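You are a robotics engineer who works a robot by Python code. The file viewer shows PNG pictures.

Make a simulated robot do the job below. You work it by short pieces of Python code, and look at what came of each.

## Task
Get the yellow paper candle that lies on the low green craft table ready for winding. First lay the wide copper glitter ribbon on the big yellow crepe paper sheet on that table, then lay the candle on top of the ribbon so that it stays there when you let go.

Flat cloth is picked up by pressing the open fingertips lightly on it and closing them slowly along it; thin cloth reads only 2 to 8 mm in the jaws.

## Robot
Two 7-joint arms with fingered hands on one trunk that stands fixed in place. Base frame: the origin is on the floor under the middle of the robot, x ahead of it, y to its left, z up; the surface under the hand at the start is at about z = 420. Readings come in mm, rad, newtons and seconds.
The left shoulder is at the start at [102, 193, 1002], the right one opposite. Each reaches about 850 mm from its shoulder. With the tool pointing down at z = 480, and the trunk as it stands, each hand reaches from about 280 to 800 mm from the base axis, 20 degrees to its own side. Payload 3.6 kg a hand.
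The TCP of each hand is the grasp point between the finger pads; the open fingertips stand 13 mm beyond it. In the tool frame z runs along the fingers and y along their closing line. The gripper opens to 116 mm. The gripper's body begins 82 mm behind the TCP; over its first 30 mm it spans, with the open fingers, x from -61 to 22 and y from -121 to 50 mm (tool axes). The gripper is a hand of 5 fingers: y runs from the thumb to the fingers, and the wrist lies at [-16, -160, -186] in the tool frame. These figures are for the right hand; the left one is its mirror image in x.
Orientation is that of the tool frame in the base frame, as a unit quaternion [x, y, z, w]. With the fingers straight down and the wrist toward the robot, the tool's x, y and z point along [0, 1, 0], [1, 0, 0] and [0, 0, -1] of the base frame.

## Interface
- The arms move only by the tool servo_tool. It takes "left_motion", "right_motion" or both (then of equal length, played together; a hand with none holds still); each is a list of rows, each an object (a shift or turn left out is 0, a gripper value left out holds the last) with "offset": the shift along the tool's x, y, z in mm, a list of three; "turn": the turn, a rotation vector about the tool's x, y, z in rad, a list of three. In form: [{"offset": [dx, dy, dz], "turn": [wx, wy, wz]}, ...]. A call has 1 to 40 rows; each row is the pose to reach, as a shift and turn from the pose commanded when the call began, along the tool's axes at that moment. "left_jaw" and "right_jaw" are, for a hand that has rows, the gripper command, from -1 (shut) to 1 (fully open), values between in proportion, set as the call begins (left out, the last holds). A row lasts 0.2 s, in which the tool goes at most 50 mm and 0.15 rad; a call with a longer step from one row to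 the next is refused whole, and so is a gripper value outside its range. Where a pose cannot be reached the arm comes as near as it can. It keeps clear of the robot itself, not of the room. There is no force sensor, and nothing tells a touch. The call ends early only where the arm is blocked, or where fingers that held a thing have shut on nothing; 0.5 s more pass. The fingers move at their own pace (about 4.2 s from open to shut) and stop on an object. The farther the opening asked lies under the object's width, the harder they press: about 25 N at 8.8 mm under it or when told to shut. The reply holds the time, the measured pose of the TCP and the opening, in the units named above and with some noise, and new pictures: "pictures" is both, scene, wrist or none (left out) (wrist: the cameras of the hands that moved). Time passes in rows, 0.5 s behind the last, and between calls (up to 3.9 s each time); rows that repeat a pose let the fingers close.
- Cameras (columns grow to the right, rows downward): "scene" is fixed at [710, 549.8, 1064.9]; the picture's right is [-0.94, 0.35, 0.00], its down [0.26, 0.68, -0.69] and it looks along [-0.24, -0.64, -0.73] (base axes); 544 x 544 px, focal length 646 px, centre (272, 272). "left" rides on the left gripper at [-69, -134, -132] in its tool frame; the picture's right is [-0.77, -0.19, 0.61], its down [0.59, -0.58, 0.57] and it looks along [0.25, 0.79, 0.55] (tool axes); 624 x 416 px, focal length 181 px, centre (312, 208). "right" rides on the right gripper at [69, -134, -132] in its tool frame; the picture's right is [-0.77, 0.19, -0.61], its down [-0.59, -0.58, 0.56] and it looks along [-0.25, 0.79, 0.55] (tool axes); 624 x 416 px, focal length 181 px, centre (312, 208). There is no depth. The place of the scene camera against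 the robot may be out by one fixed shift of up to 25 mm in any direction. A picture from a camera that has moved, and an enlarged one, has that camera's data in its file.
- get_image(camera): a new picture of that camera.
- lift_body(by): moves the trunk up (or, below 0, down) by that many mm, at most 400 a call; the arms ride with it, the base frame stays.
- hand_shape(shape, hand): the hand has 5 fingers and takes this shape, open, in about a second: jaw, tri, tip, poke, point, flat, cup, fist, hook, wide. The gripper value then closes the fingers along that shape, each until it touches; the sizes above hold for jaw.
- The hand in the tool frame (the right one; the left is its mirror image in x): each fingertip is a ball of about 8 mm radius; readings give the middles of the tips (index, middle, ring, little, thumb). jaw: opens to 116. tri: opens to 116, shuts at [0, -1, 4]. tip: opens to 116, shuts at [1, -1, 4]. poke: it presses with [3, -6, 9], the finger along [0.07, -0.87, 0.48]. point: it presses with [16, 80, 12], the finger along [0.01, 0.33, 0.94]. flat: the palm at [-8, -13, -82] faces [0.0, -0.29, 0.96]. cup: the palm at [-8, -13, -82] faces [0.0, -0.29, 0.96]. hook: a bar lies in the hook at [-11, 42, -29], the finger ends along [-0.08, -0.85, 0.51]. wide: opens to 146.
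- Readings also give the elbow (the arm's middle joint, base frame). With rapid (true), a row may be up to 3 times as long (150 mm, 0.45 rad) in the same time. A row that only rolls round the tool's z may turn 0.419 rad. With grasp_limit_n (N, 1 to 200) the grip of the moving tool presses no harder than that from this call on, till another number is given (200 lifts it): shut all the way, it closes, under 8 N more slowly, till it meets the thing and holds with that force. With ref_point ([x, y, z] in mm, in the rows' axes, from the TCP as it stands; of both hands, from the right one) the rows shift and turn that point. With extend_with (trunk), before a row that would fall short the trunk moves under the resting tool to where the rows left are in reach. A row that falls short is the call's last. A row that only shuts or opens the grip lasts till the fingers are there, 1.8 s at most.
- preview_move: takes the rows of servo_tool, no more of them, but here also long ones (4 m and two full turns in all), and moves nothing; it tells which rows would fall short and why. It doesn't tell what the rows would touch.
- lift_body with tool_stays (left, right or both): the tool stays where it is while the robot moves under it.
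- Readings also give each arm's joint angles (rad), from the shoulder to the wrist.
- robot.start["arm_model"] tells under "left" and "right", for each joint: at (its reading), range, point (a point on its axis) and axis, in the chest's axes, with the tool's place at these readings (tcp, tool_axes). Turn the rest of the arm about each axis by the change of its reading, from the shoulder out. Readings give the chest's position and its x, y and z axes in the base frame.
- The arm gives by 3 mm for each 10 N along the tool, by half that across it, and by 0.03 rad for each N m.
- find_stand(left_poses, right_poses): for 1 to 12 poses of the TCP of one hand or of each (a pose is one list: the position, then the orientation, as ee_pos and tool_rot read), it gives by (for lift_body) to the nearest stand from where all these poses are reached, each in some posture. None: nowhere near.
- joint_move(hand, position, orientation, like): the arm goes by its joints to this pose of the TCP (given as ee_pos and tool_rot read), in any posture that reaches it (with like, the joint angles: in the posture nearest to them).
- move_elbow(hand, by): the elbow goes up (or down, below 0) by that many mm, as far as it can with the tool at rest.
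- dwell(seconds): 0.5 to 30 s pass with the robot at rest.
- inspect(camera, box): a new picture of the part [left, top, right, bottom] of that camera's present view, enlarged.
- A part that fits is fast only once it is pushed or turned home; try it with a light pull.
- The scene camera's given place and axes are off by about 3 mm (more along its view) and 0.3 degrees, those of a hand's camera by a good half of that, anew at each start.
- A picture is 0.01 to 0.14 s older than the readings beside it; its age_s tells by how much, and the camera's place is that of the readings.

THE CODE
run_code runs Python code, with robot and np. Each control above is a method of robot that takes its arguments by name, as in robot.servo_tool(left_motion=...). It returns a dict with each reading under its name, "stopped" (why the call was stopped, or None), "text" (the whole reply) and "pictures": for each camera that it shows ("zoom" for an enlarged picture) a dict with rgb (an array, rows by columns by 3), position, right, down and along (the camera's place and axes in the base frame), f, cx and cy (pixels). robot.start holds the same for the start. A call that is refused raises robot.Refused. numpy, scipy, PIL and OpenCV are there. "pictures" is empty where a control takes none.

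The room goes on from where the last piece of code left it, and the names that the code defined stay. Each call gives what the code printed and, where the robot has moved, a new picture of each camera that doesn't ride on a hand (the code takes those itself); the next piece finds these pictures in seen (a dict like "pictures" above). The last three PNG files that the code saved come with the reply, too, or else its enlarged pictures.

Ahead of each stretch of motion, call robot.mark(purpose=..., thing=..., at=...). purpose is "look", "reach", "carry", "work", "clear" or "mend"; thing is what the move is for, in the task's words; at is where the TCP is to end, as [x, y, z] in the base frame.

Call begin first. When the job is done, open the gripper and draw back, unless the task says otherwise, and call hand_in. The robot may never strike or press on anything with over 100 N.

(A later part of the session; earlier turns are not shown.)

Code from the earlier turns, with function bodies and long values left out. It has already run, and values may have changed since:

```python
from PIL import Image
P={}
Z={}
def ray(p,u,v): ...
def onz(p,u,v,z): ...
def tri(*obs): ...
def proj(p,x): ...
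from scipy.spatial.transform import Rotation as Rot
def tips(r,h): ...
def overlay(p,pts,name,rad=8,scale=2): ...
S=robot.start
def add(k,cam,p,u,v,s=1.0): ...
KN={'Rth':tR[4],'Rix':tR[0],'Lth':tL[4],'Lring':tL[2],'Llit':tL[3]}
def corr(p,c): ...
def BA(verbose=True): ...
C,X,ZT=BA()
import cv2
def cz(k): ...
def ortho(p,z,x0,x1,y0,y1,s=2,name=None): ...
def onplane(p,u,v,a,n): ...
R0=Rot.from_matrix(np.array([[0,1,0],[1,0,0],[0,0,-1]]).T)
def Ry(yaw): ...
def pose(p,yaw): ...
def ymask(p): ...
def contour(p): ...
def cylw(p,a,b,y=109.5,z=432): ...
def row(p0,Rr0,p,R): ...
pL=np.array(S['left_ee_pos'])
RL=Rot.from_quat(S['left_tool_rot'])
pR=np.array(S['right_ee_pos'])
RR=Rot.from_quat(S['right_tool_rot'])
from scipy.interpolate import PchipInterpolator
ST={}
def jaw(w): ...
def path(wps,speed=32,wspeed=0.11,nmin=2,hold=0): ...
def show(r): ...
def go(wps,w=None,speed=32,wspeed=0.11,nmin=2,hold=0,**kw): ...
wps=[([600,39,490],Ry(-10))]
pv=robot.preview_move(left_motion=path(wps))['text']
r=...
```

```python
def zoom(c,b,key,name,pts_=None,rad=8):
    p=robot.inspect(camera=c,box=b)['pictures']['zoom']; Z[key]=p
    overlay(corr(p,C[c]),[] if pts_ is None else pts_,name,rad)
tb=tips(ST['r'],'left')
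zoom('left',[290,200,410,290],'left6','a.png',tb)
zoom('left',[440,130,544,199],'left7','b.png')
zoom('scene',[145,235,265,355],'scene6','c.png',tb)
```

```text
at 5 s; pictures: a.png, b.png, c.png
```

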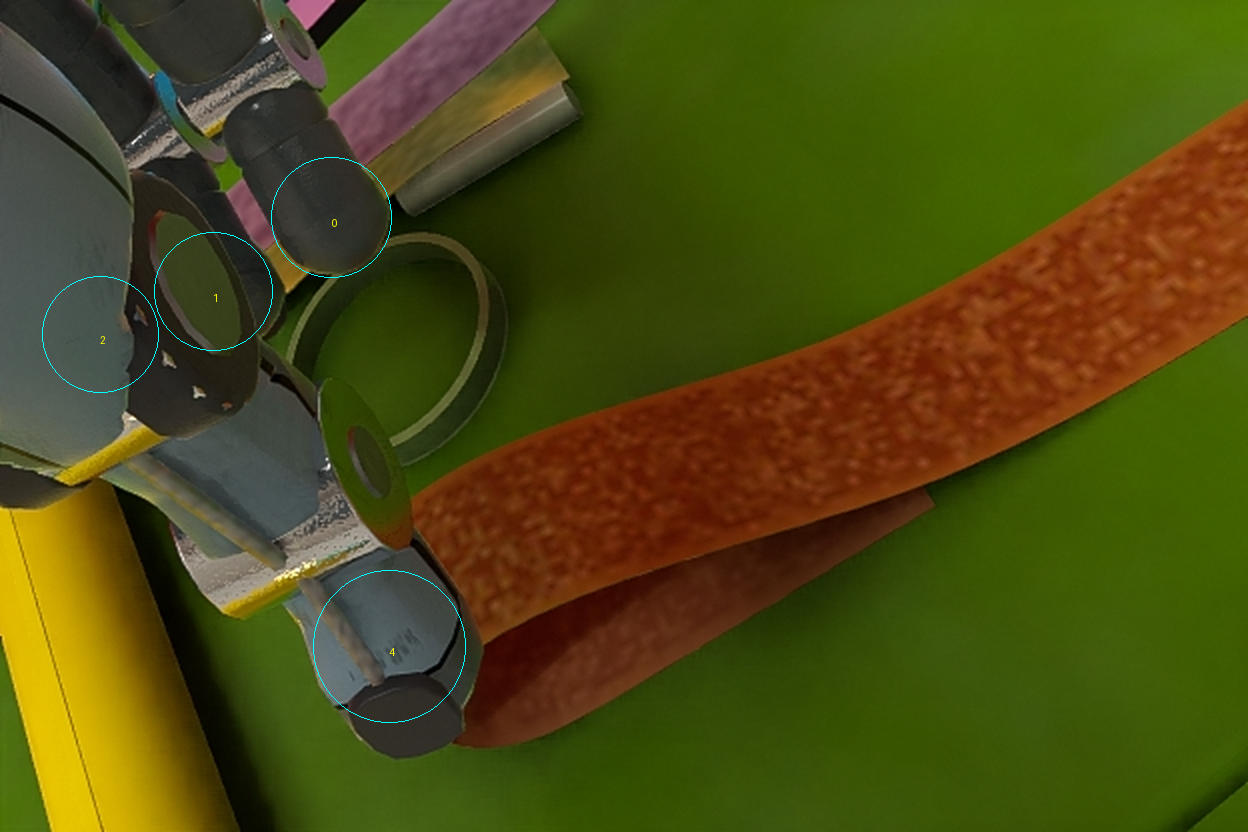

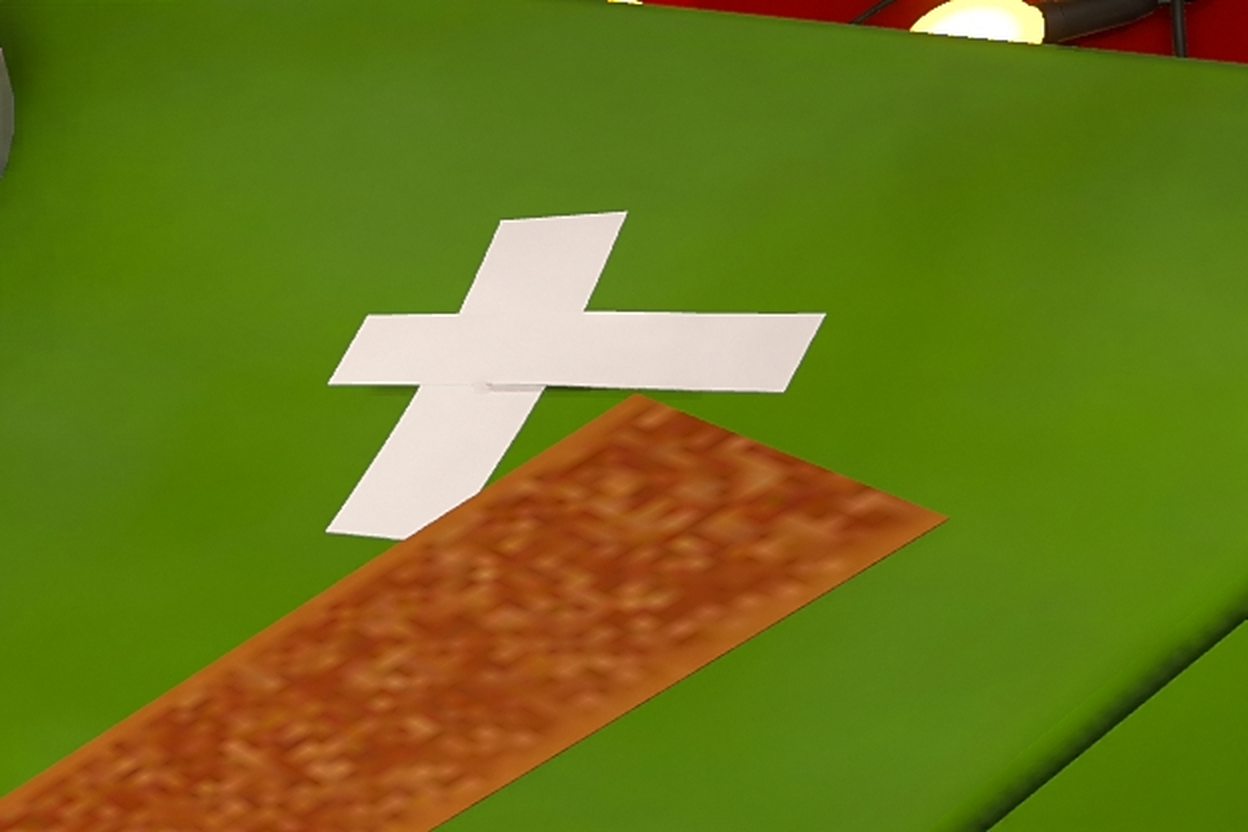

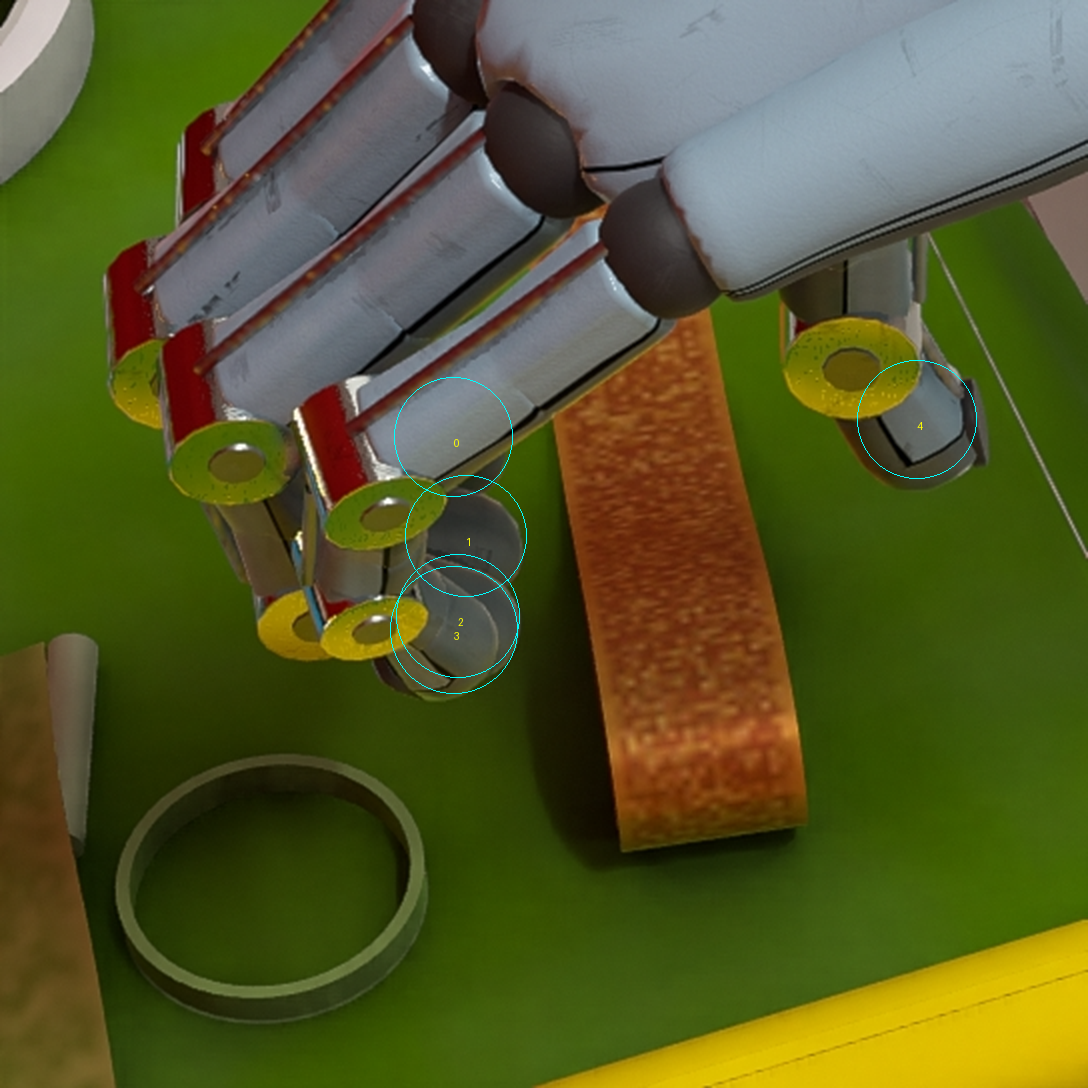

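```python
add('under','left',Z['left6'],935/2,505/2,1.5)
add('tail_near','left',Z['left7'],949/2,518/2,1.5);add('tail_far','left',Z['left7'],637/2,393/2,1.5)
add('cross1','left',Z['left7'],826/2,314/2,1.5);add('cross2','left',Z['left7'],326/2,531/2,1.5)
add('sheetnear','left',P['left_b'],563/2,781/2,0.8);add('sheetfar','left',P['left_b'],501/2,490/2,0.8)
KN['Lth2']=tb[4];KN['Lix2']=tb[0];KN['Lmid2']=tb[1]
add('Lth2','scene',Z['scene6'],912/2,425/2,4);add('Lmid2','scene',Z['scene6'],462/2,545/2,5)
add('Lix2','left',Z['left6'],328/2,212/2,3);add('Lth2','left',Z['left6'],397/2,652/2,5)
C,X,ZT=BA()
a=X['tail_near']; b=X['under']; dr=(b-a);dr[2]=0;dr/=np.linalg.norm(dr); n=np.array([dr[1],-dr[0],0]); print(dr,np.degrees(np.arctan2(dr[0],dr[1])),(X['tail_far']-a)@n)
for key,L in [('left6',[(1248,316),(1100,402),(925,486),(800,526),(700,555),(600,588),(530,617),(485,643),(470,747),(560,727)]),
 ('left5',[(800,365),(640,418),(500,443),(400,460),(320,482),(260,510),(215,548),(201,578),(225,600),(300,584)]),
 ('right5',[(700,748),(598,655),(500,543),(420,450),(350,375),(290,322),(240,292),(205,283),(193,298),(215,345),(300,425)])]:
    print(key,[( round(float((onplane(cz(key),u/2,v/2,a,n)-a)@dr),1),round(float(onplane(cz(key),u/2,v/2,a,n)[2]),1)) for u,v in L])
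for u,v in [(654,795),(405,833)]:
    q=onz(cz('scene5'),u/2,v/2,424); print(q,(q-a)@n,(q-a)@dr)
```

```text
table 419.17329993728583 1.0214927227784802 cost 19.77455729827131
scene [-10.52   4.69  -6.48] [-0.06 -0.18  0.38]
left [-1.78  0.57 -0.42] [ 0.21  0.29 -0.18]
right [-1.99  0.64 -2.57] [-0.09 -0.23 -0.06]
blk1 [734.41 178.42 419.49]
blk2 [757.92 180.6  419.49]
blk3 [750.44  -6.84 419.58]
bulb [421.32 109.45 431.49]
cross1 [ 570.85 -174.64  419.77]
cross2 [ 586.88 -140.48  419.55]
cross_c [ 587.84 -164.19  419.56]
pink1 [739.93 139.63 420.06]
pink2 [753.2  141.46 419.84]
purp [732.21  88.9  419.47]
ring [662.85  39.98 424.29]
sheetfar [793.18 188.57 433.49]
sheetnear [536.42 174.64 419.3 ]
tail_far [ 576.89 -162.8   419.56]
tail_near [ 551.74 -158.45  418.75]
under [579.29  -8.06 418.24]
res cross1 scene [-2.08  0.1 ]
[0.18 0.98 0.  ] 10.378414827864965 25.521444820409965
left6 [(109.1, 418.6), (129.1, 419.2), (152.5, 423.4), (167.7, 430.3), (179.5, 436.3), (191.8, 441.6), (201.0, 444.3), (207.9, 444.6), (222.5, 426.4), (211.9, 419.3)]
left5 [(130.5, 419.1), (153.8, 423.6), (174.2, 433.4), (188.9, 440.6), (201.1, 444.3), (210.9, 444.1), (219.3, 439.4), (222.9, 432.9), (220.5, 423.9), (208.6, 419.1)]
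right5 [(133.1, 418.7), (152.1, 421.9), (171.1, 431.4), (186.0, 439.2), (198.3, 444.1), (208.4, 445.3), (216.4, 442.4), (221.8, 437.2), (223.4, 430.3), (219.1, 422.0), (204.2, 418.7)]
[590.73  57.38 424.  ] -0.5294769389964841 219.3220416624895
[616.6   52.83 424.  ] 25.729413477683938 219.5101288089415
at 5 s; pictures: none, as the robot has not moved
```

```python
def rebase():
    r=ST['r'];ST['p']=np.array(r['left_ee_pos']);ST['R']=Rot.from_quat(r['left_tool_rot'])
rebase()
G=np.array([601.8,39.5,446.3]); GR=Ry(-10.3)
robot.mark(purpose='reach',thing='wide copper glitter ribbon',at=G.tolist())
r=go([(G,GR)],nmin=4)
r=go([(G,GR)],w=0,nmin=1,hold=1,grasp_limit_n=8)
tb=tips(r,'left');print(tb)
zoom('left',[280,190,430,290],'left8','a.png',tb)
zoom('scene',[145,245,265,365],'scene8','b.png')
zoom('right',[115,220,219,289],'right8','c.png')
```

```text
t 6.5 stopped None pos [601.0, 38.6, 445.3] ypr [-10.14  -0.01  -0.16] w 45.9
 tips [[-8.9, 29.9, 5.4], [10.5, 30.1, 3.8], [27.4, 32.6, 0.1], [43.7, 33.1, -16.3], [0.4, -32.0, 5.2]] q [0.578, 0.321, -0.435, 2.009, -0.106, -1.197, 0.534] elbow [226.0, 257.5, 554.3] chest [141.3, -0.7, 866.8]
t 9.0 stopped None pos [601.1, 38.5, 445.5] ypr [-10.14  -0.01  -0.16] w 3.9
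 tips [[-9.5, -1.1, 4.6], [9.8, -1.3, 3.5], [26.3, 0.5, -0.1], [43.8, 2.9, -16.2], [0.8, -10.8, 3.0]] q [0.578, 0.321, -0.435, 2.009, -0.106, -1.197, 0.534] elbow [226.0, 257.5, 554.3] chest [141.3, -0.7, 866.8]
[[598.34  29.33 440.93]
 [601.54  48.37 441.97]
 [606.22  64.3  445.53]
 [611.67  81.15 461.58]
 [590.61  41.18 442.5 ]]
at 9 s; pictures: scene, a.png, b.png, c.png
```

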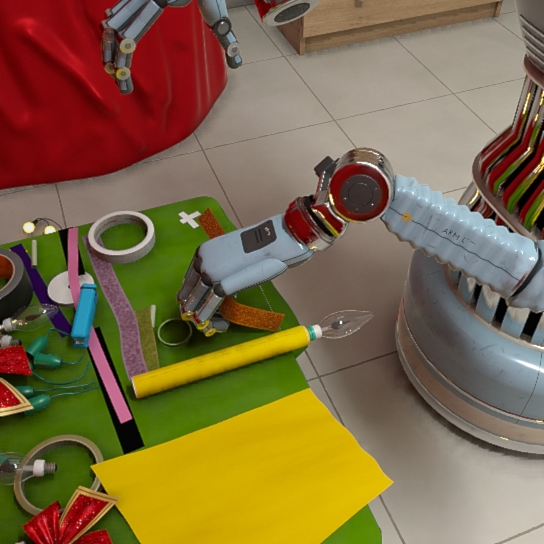

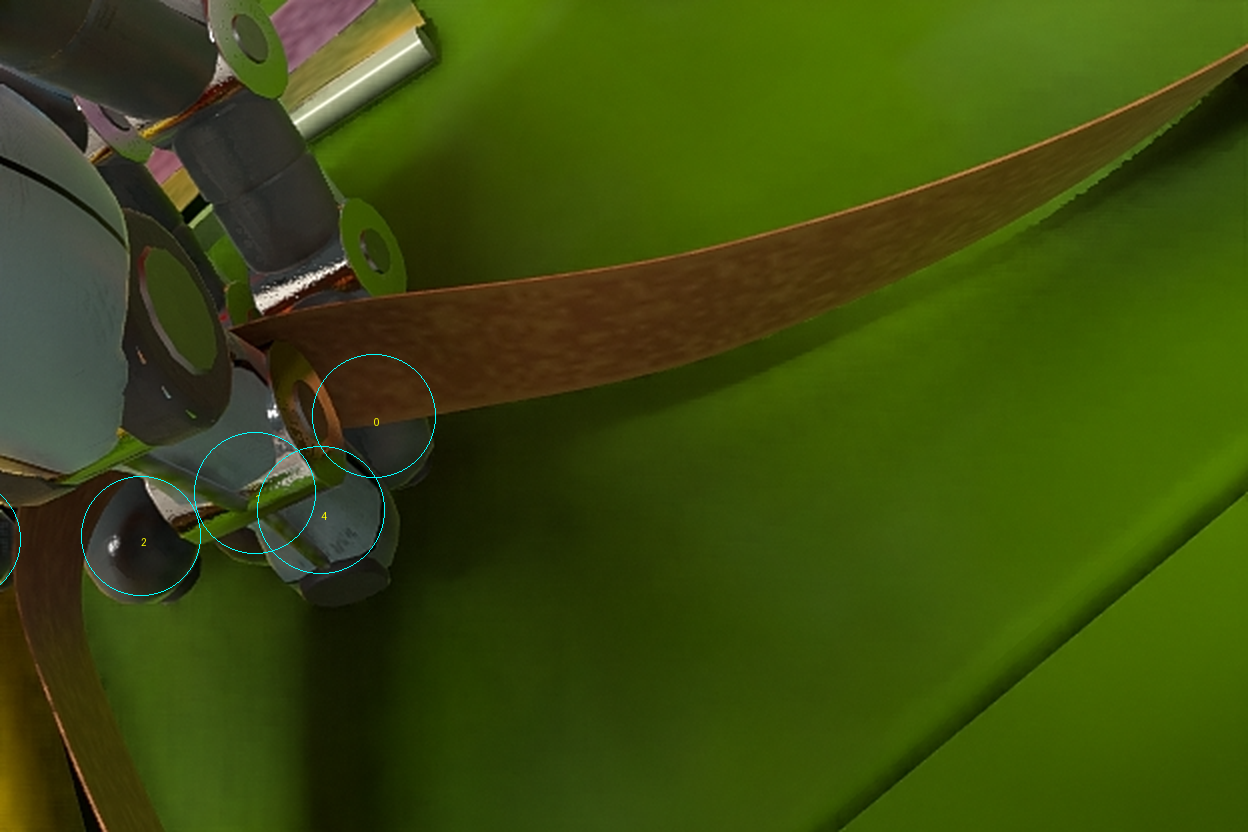

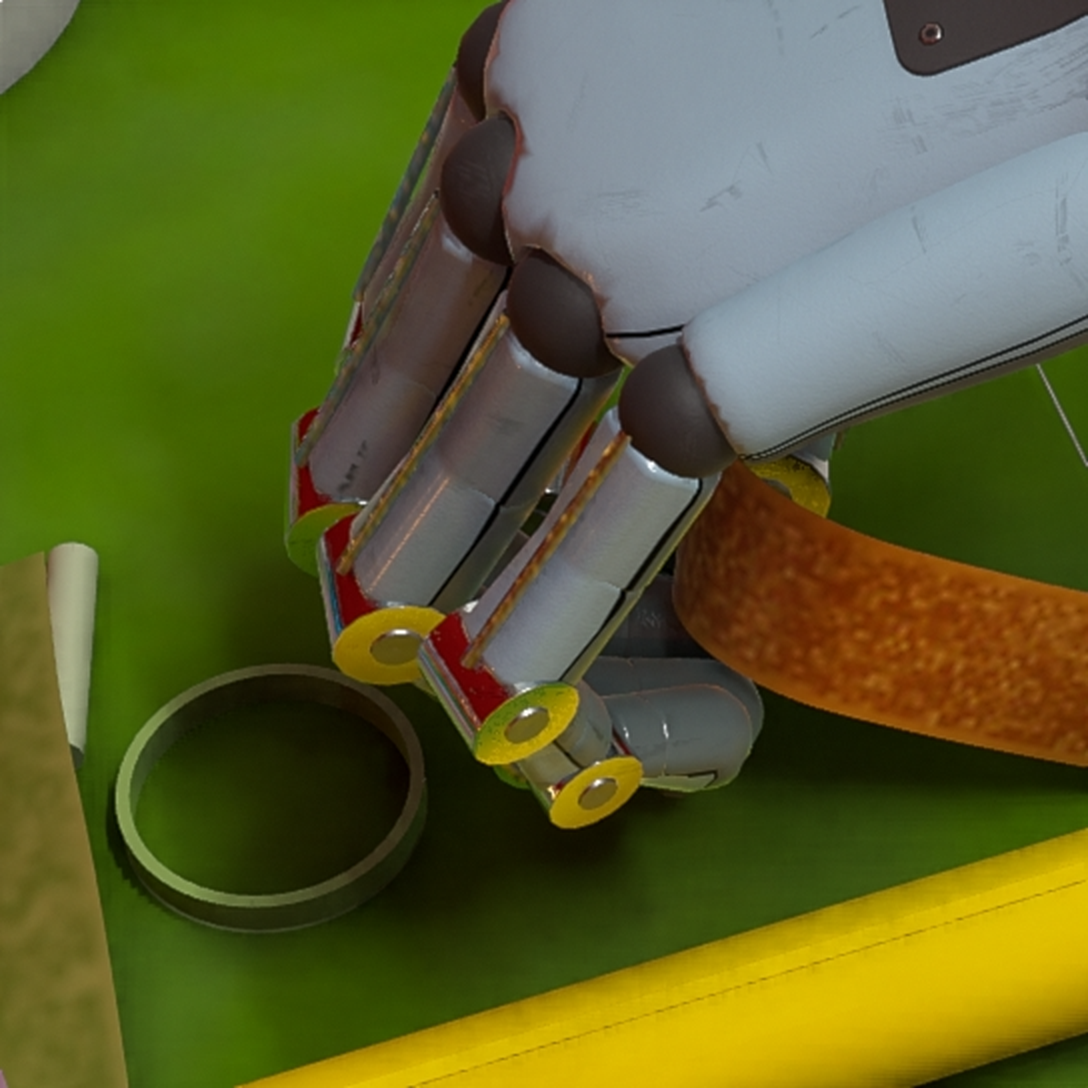

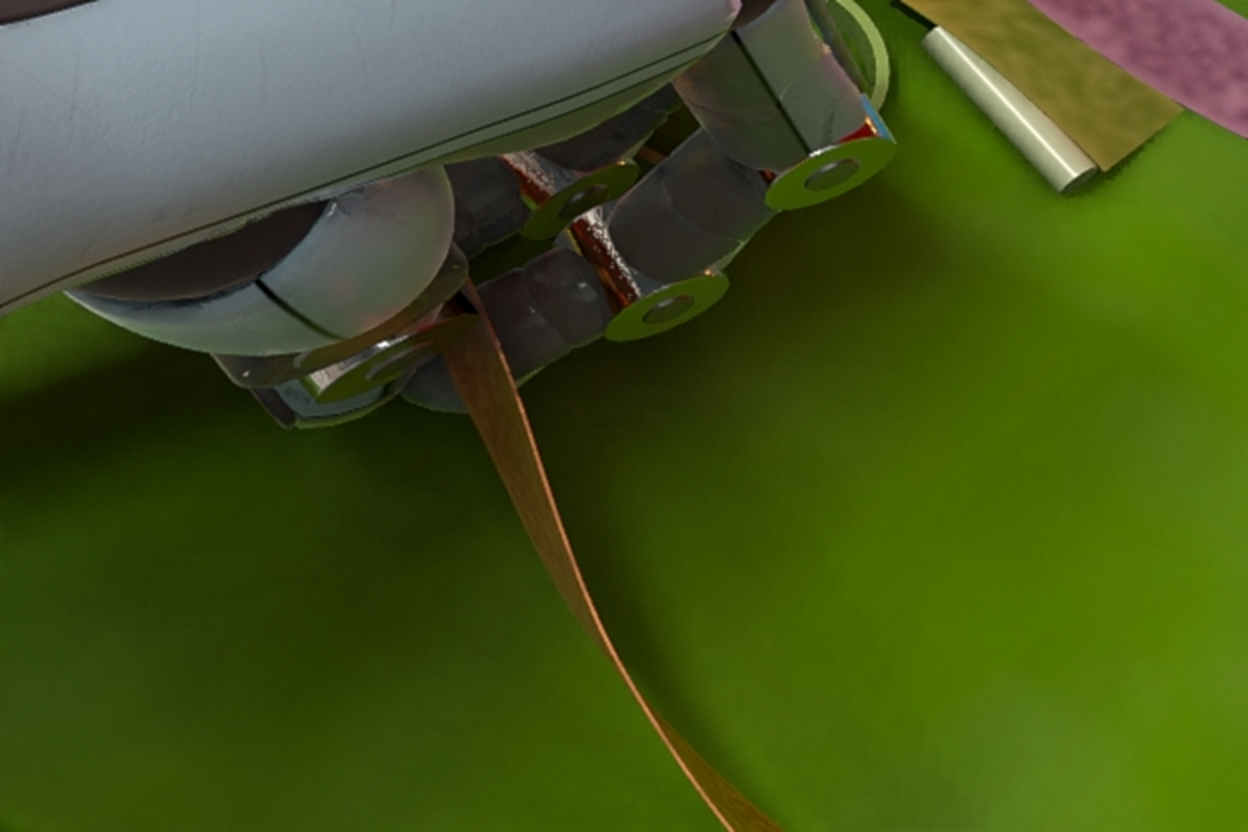

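```python
zoom('left',[220,120,580,360],'left9','a.png')
zoom('scene',[160,195,320,355],'scene9','b.png')
zoom('right',[40,190,280,350],'right9','c.png')
```

```text
at 9 s; pictures: a.png, b.png, c.png
```

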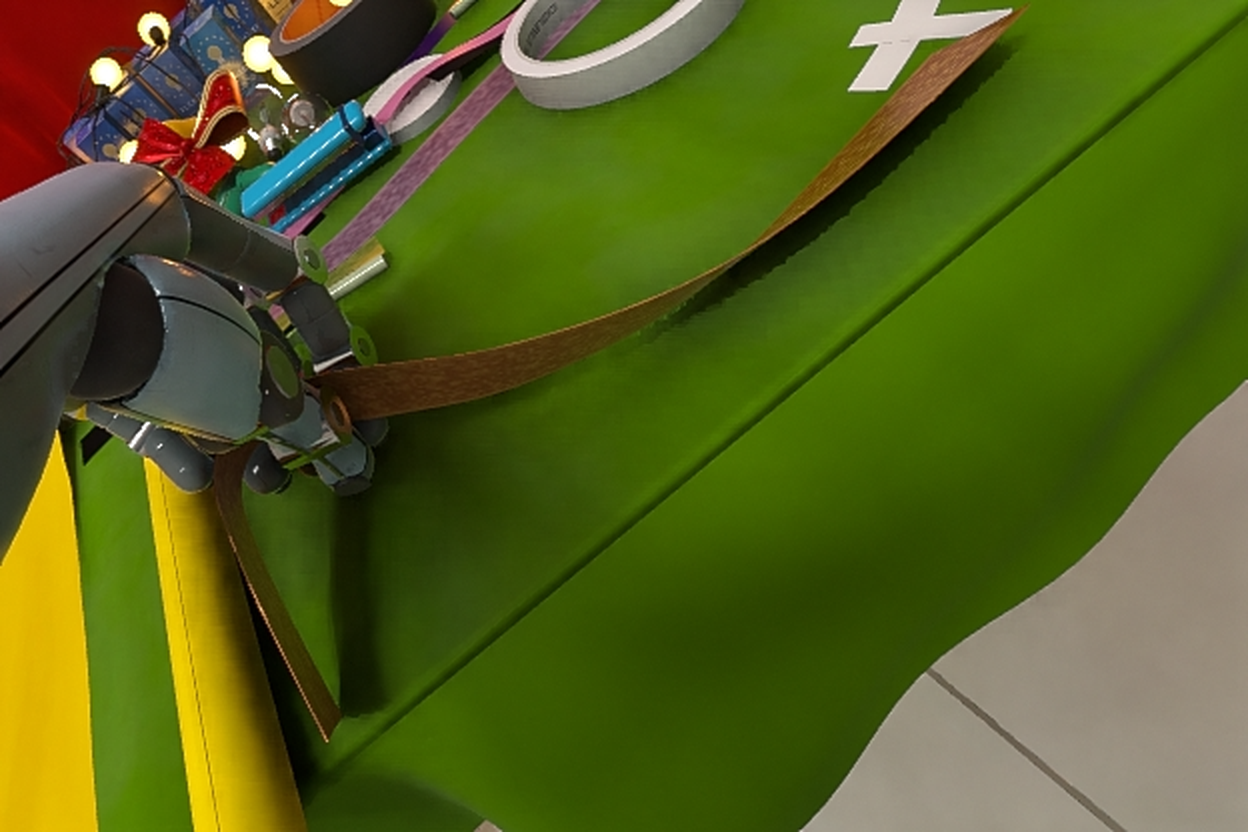

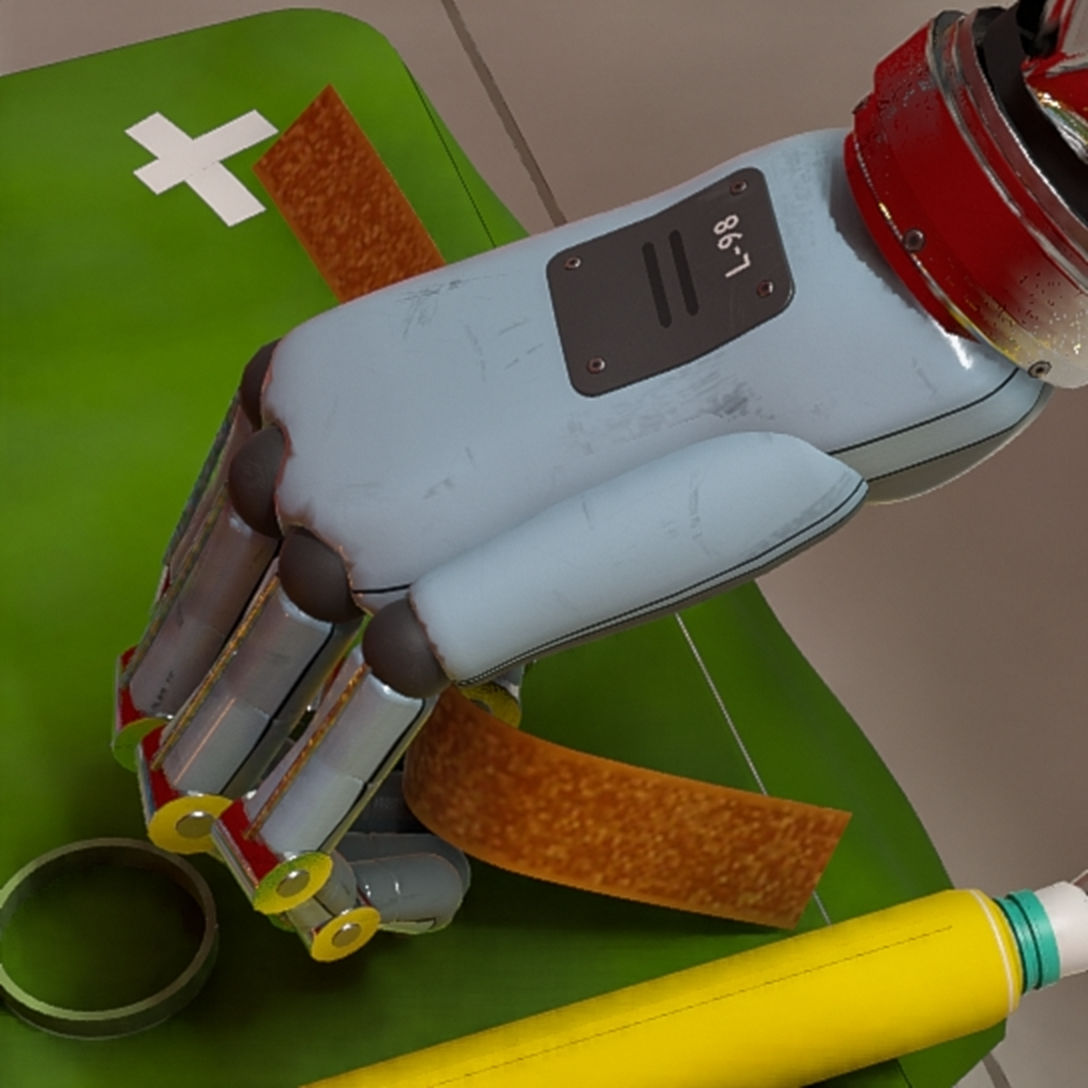

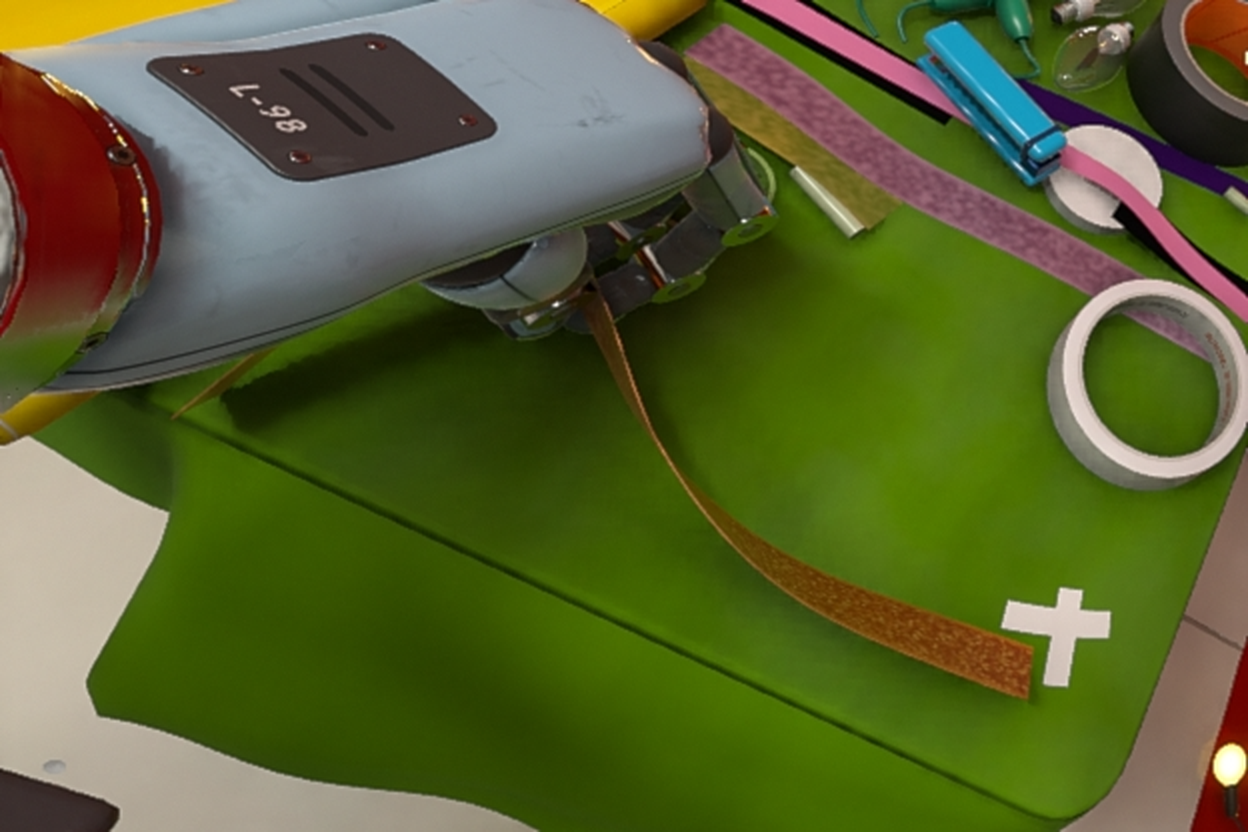

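```python
def T(**k): return tri(*[(cz(key),u/2,v/2) for key,(u,v) in k.items()])
print('tail up',T(scene9=(330,85),right9=(1029,699),left9=(1029,5)))
print('tail low',T(scene9=(253,168),right9=(1033,647),left9=(925,62)))
print('short top',T(scene9=(852,813),right9=(171,418),left9=(328,742)))
print('short bot',T(scene9=(795,929),left9=(341,712)))
def curve(k1,L1,k2,L2):
    L2=np.array(L2,float); t=np.linspace(0,len(L2)-1,300); L2=PchipInterpolator(np.arange(len(L2)),L2)(t)
    for q in L1:
        best=min((tri((cz(k1),q[0]/2,q[1]/2),(cz(k2),w[0]/2,w[1]/2)) for w in L2),key=lambda z:z[1][0]); print('  ',q,best)
print('tail top edge');curve('left9',[(320,375),(400,361),(500,346),(600,318),(700,275),(800,217),(900,130)],'right9',[(592,275),(615,330),(635,390),(660,445),(700,510),(770,582),(870,640),(1029,699)])
print('short bottom edge');curve('scene9',[(405,800),(430,832),(480,860),(600,897),(700,915)],'left9',[(255,445),(243,480),(243,510),(260,560),(300,635),(341,712)])
print('short top edge');curve('scene9',[(460,690),(520,730),(600,760),(700,785)],'left9',[(218,455),(215,495),(232,545),(280,645),(328,742)])
zoom('scene',[160,195,320,355],'scene10','b.png')
print(np.abs(cv2.GaussianBlur(Z['scene10']['rgb'],(5,5),0).astype(int)-cv2.GaussianBlur(Z['scene9']['rgb'],(5,5),0)).max())
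```

```text
tail up (array([ 558.1, -159.3,  434.9]), [0.5, 0.6, 1.0])
tail low (array([ 577.9, -156.1,  418.6]), [1.2, 1.1, 2.1])
short top (array([528.6,  76.6, 440.9]), [0.2, 0.0, 0.1])
short bot (array([542.7,  82.4, 420. ]), [0.5, 0.5])
tail top edge
   (320, 375) (array([592.8,  27.2, 469.2]), [0.0, 0.0])
   (400, 361) (array([581.2,   7.8, 463.7]), [0.0, 0.0])
   (500, 346) (array([569.3, -13.6, 455.8]), [0.1, 0.1])
   (600, 318) (array([559.9, -35.6, 450. ]), [0.0, 0.0])
   (700, 275) (array([553.6, -58.2, 446.1]), [0.1, 0.1])
   (800, 217) (array([551.7, -84.2, 440.4]), [0.0, 0.0])
   (900, 130) (array([ 551.9, -113. ,  440.3]), [0.1, 0.1])
short bottom edge
   (405, 800) (array([606.6,  59. , 456.9]), [2.0, 2.0])
   (430, 832) (array([605.2,  63.8, 454.5]), [0.0, 0.0])
   (480, 860) (array([598.4,  71.2, 452.2]), [0.0, 0.0])
   (600, 897) (array([578.7,  78.9, 441.6]), [0.0, 0.0])
   (700, 915) (array([560.2,  80.7, 430. ]), [0.0, 0.0])
short top edge
   (460, 690) (array([592. ,  58.4, 477.8]), [5.0, 5.0])
   (520, 730) (array([587.2,  63.6, 474.9]), [0.0, 0.0])
   (600, 760) (array([574.7,  70.3, 468.7]), [0.0, 0.0])
   (700, 785) (array([557.2,  73.4, 457.8]), [0.1, 0.1])
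3
at 9 s; pictures: b.png
```

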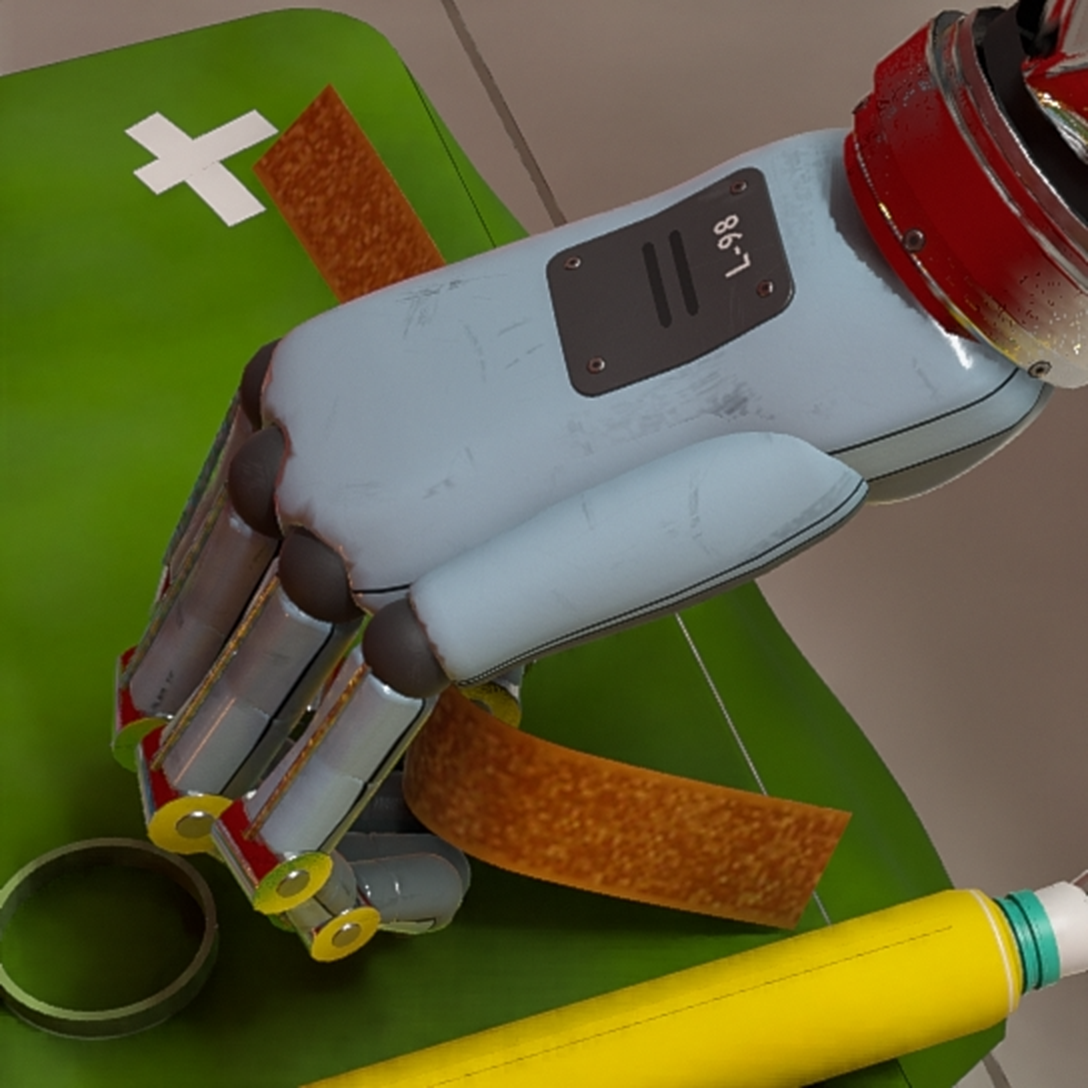

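```python
robot.mark(purpose='carry',thing='wide copper glitter ribbon',at=[700,325,447])
r=go([([606,48,530],GR)],speed=20,pictures='wrist')
overlay(r['pictures']['left'],[],'a.png')
zoom('scene',[130,140,340,350],'scene11','b.png')
zoom('right',[20,170,320,370],'right11','c.png')
```

```text
t 10.6 stopped None pos [605.1, 48.4, 528.3] ypr [-10.07  -0.01  -0.16] w 0.0
 tips [[-8.3, -0.1, 4.8], [10.3, 0.0, 4.2], [26.3, 0.5, -0.1], [43.8, 2.9, -16.2], [0.8, -8.9, 3.2]] q [0.686, 0.333, -0.354, 2.194, -0.003, -1.473, 0.473] elbow [266.3, 258.8, 563.4] chest [141.3, -0.6, 866.8]
at 11 s; pictures: scene, a.png, b.png, c.png
```

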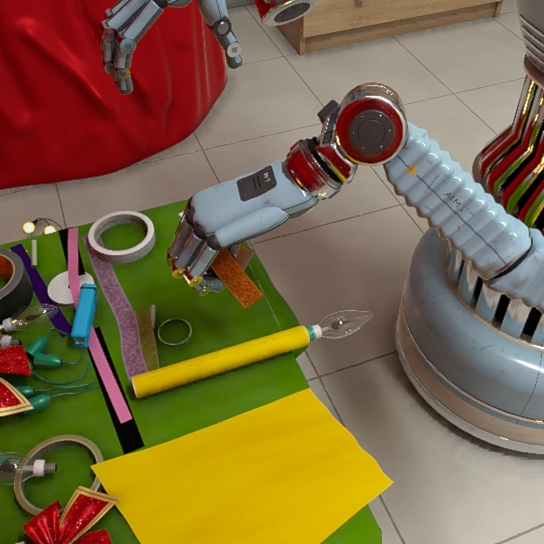

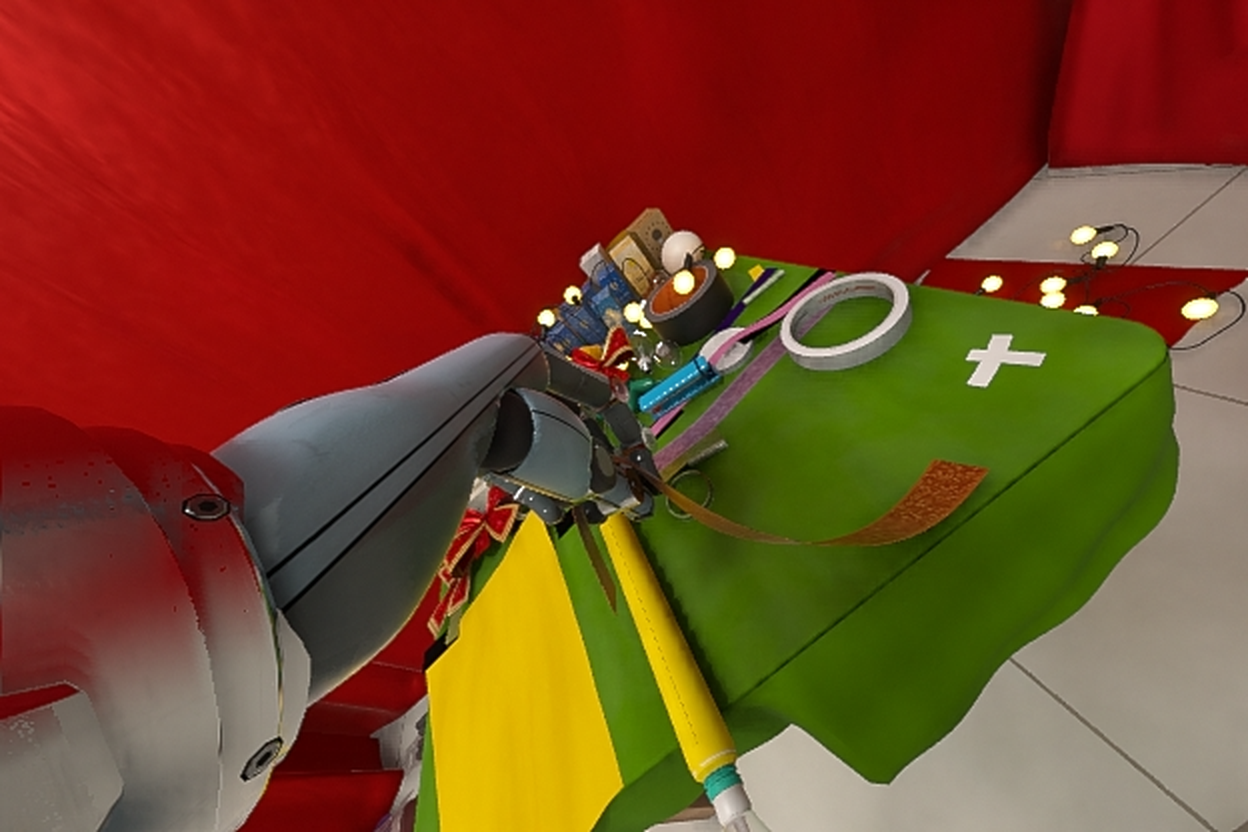

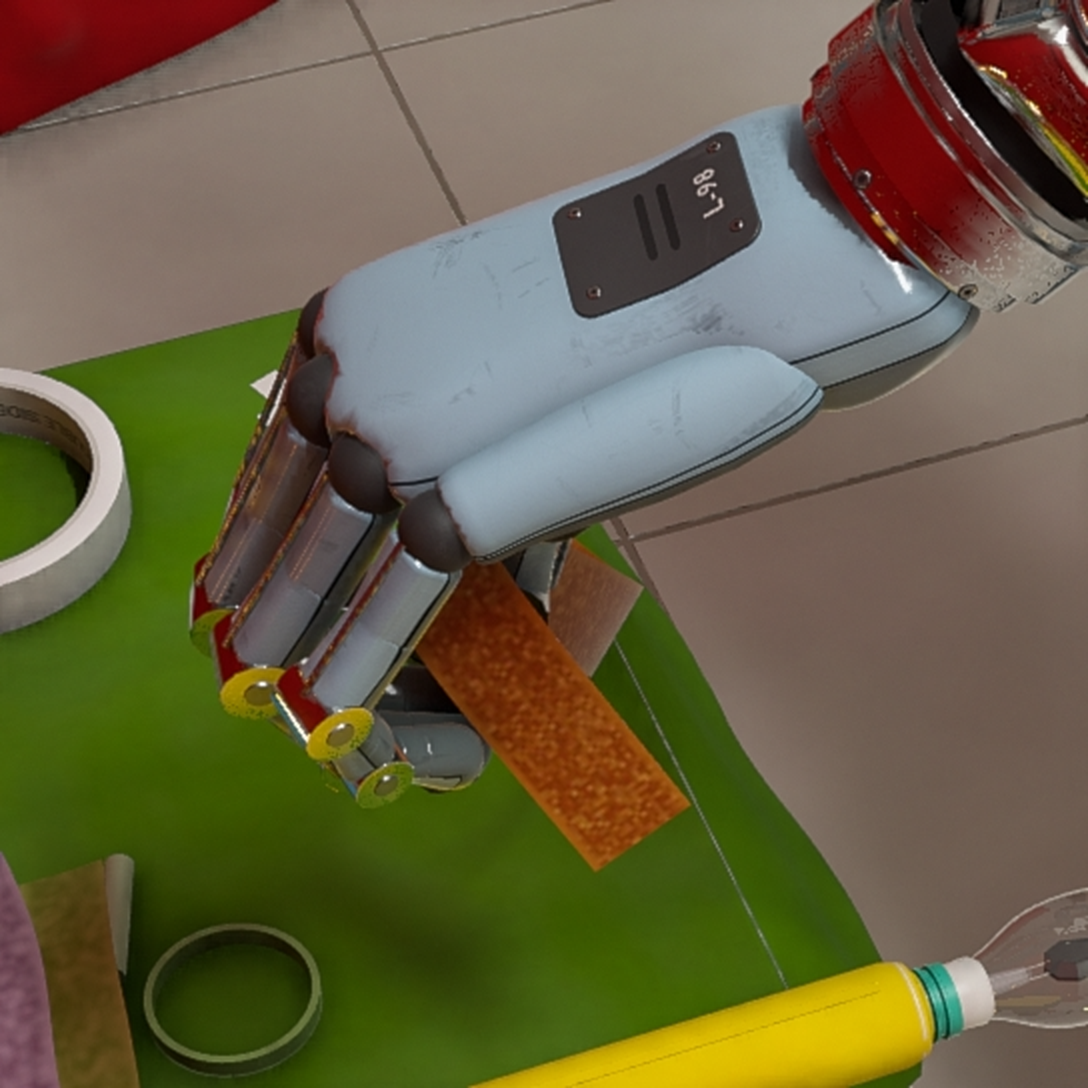

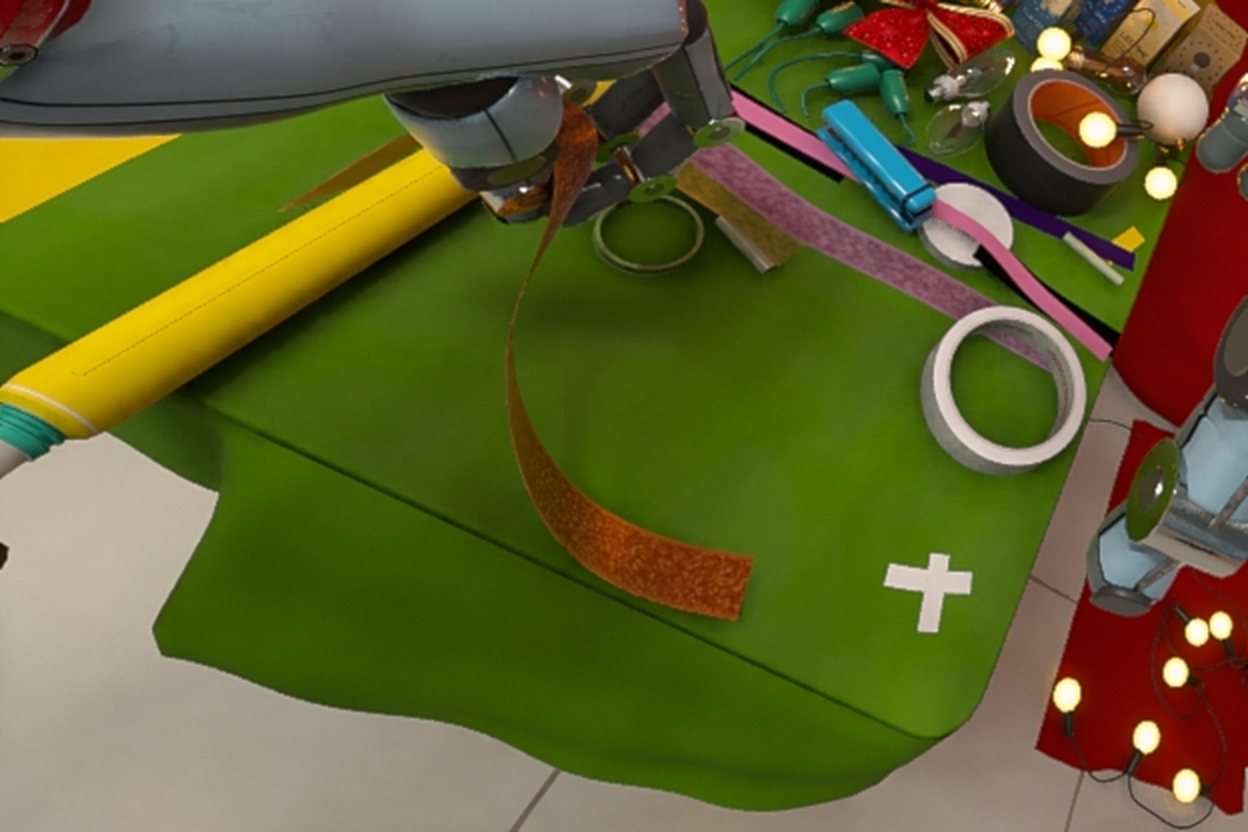

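```python
tb=tips(ST['r'],'left');print(tb)
Z['left11']=ST['r']['pictures']['left']
zoom('left',[255,205,415,312],'left12','a.png')
zoom('scene',[175,225,275,325],'scene12','b.png')
zoom('right',[80,165,200,245],'right12','c.png')
print('tail',T(left11=(990,468),right11=(738,619)),T(left11=(934,459),right11=(754,558)))
print('short top',T(scene11=(691,804),right11=(277,211),left11=(614,613)),T(scene11=(595,871),left11=(615,590)))
curve('left11',[(650,475),(700,505),(750,528),(800,540),(870,545),(930,527)],'right11',[(556,165),(548,220),(520,290),(506,370),(520,470),(570,555),(650,600),(738,619)])
```

```text
[[603.55  40.23 523.52]
 [606.9   58.53 524.07]
 [610.19  74.21 528.33]
 [615.61  91.06 544.38]
 [596.48  50.73 525.1 ]]
tail (array([542.2, -95.4, 427. ]), [0.1, 0.1]) (array([564.6, -87.5, 421.8]), [0.1, 0.1])
short top (array([563.3,  92.1, 509.2]), [0.8, 1.0, 1.4]) (array([585.2,  94.3, 496.7]), [1.0, 1.0])
   (650, 475) (array([583.1,  32.1, 544.4]), [0.0, 0.0])
   (700, 505) (array([566.2,  24.2, 526.3]), [0.1, 0.1])
   (750, 528) (array([554. ,  14.9, 507.2]), [0.1, 0.1])
   (800, 540) (array([544.2,   2.1, 490.7]), [0.1, 0.1])
   (870, 545) (array([533.6, -19.7, 468.2]), [0.1, 0.1])
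   (930, 527) (array([529.7, -45.8, 453.4]), [0.0, 0.0])
at 11 s; pictures: a.png, b.png, c.png
```

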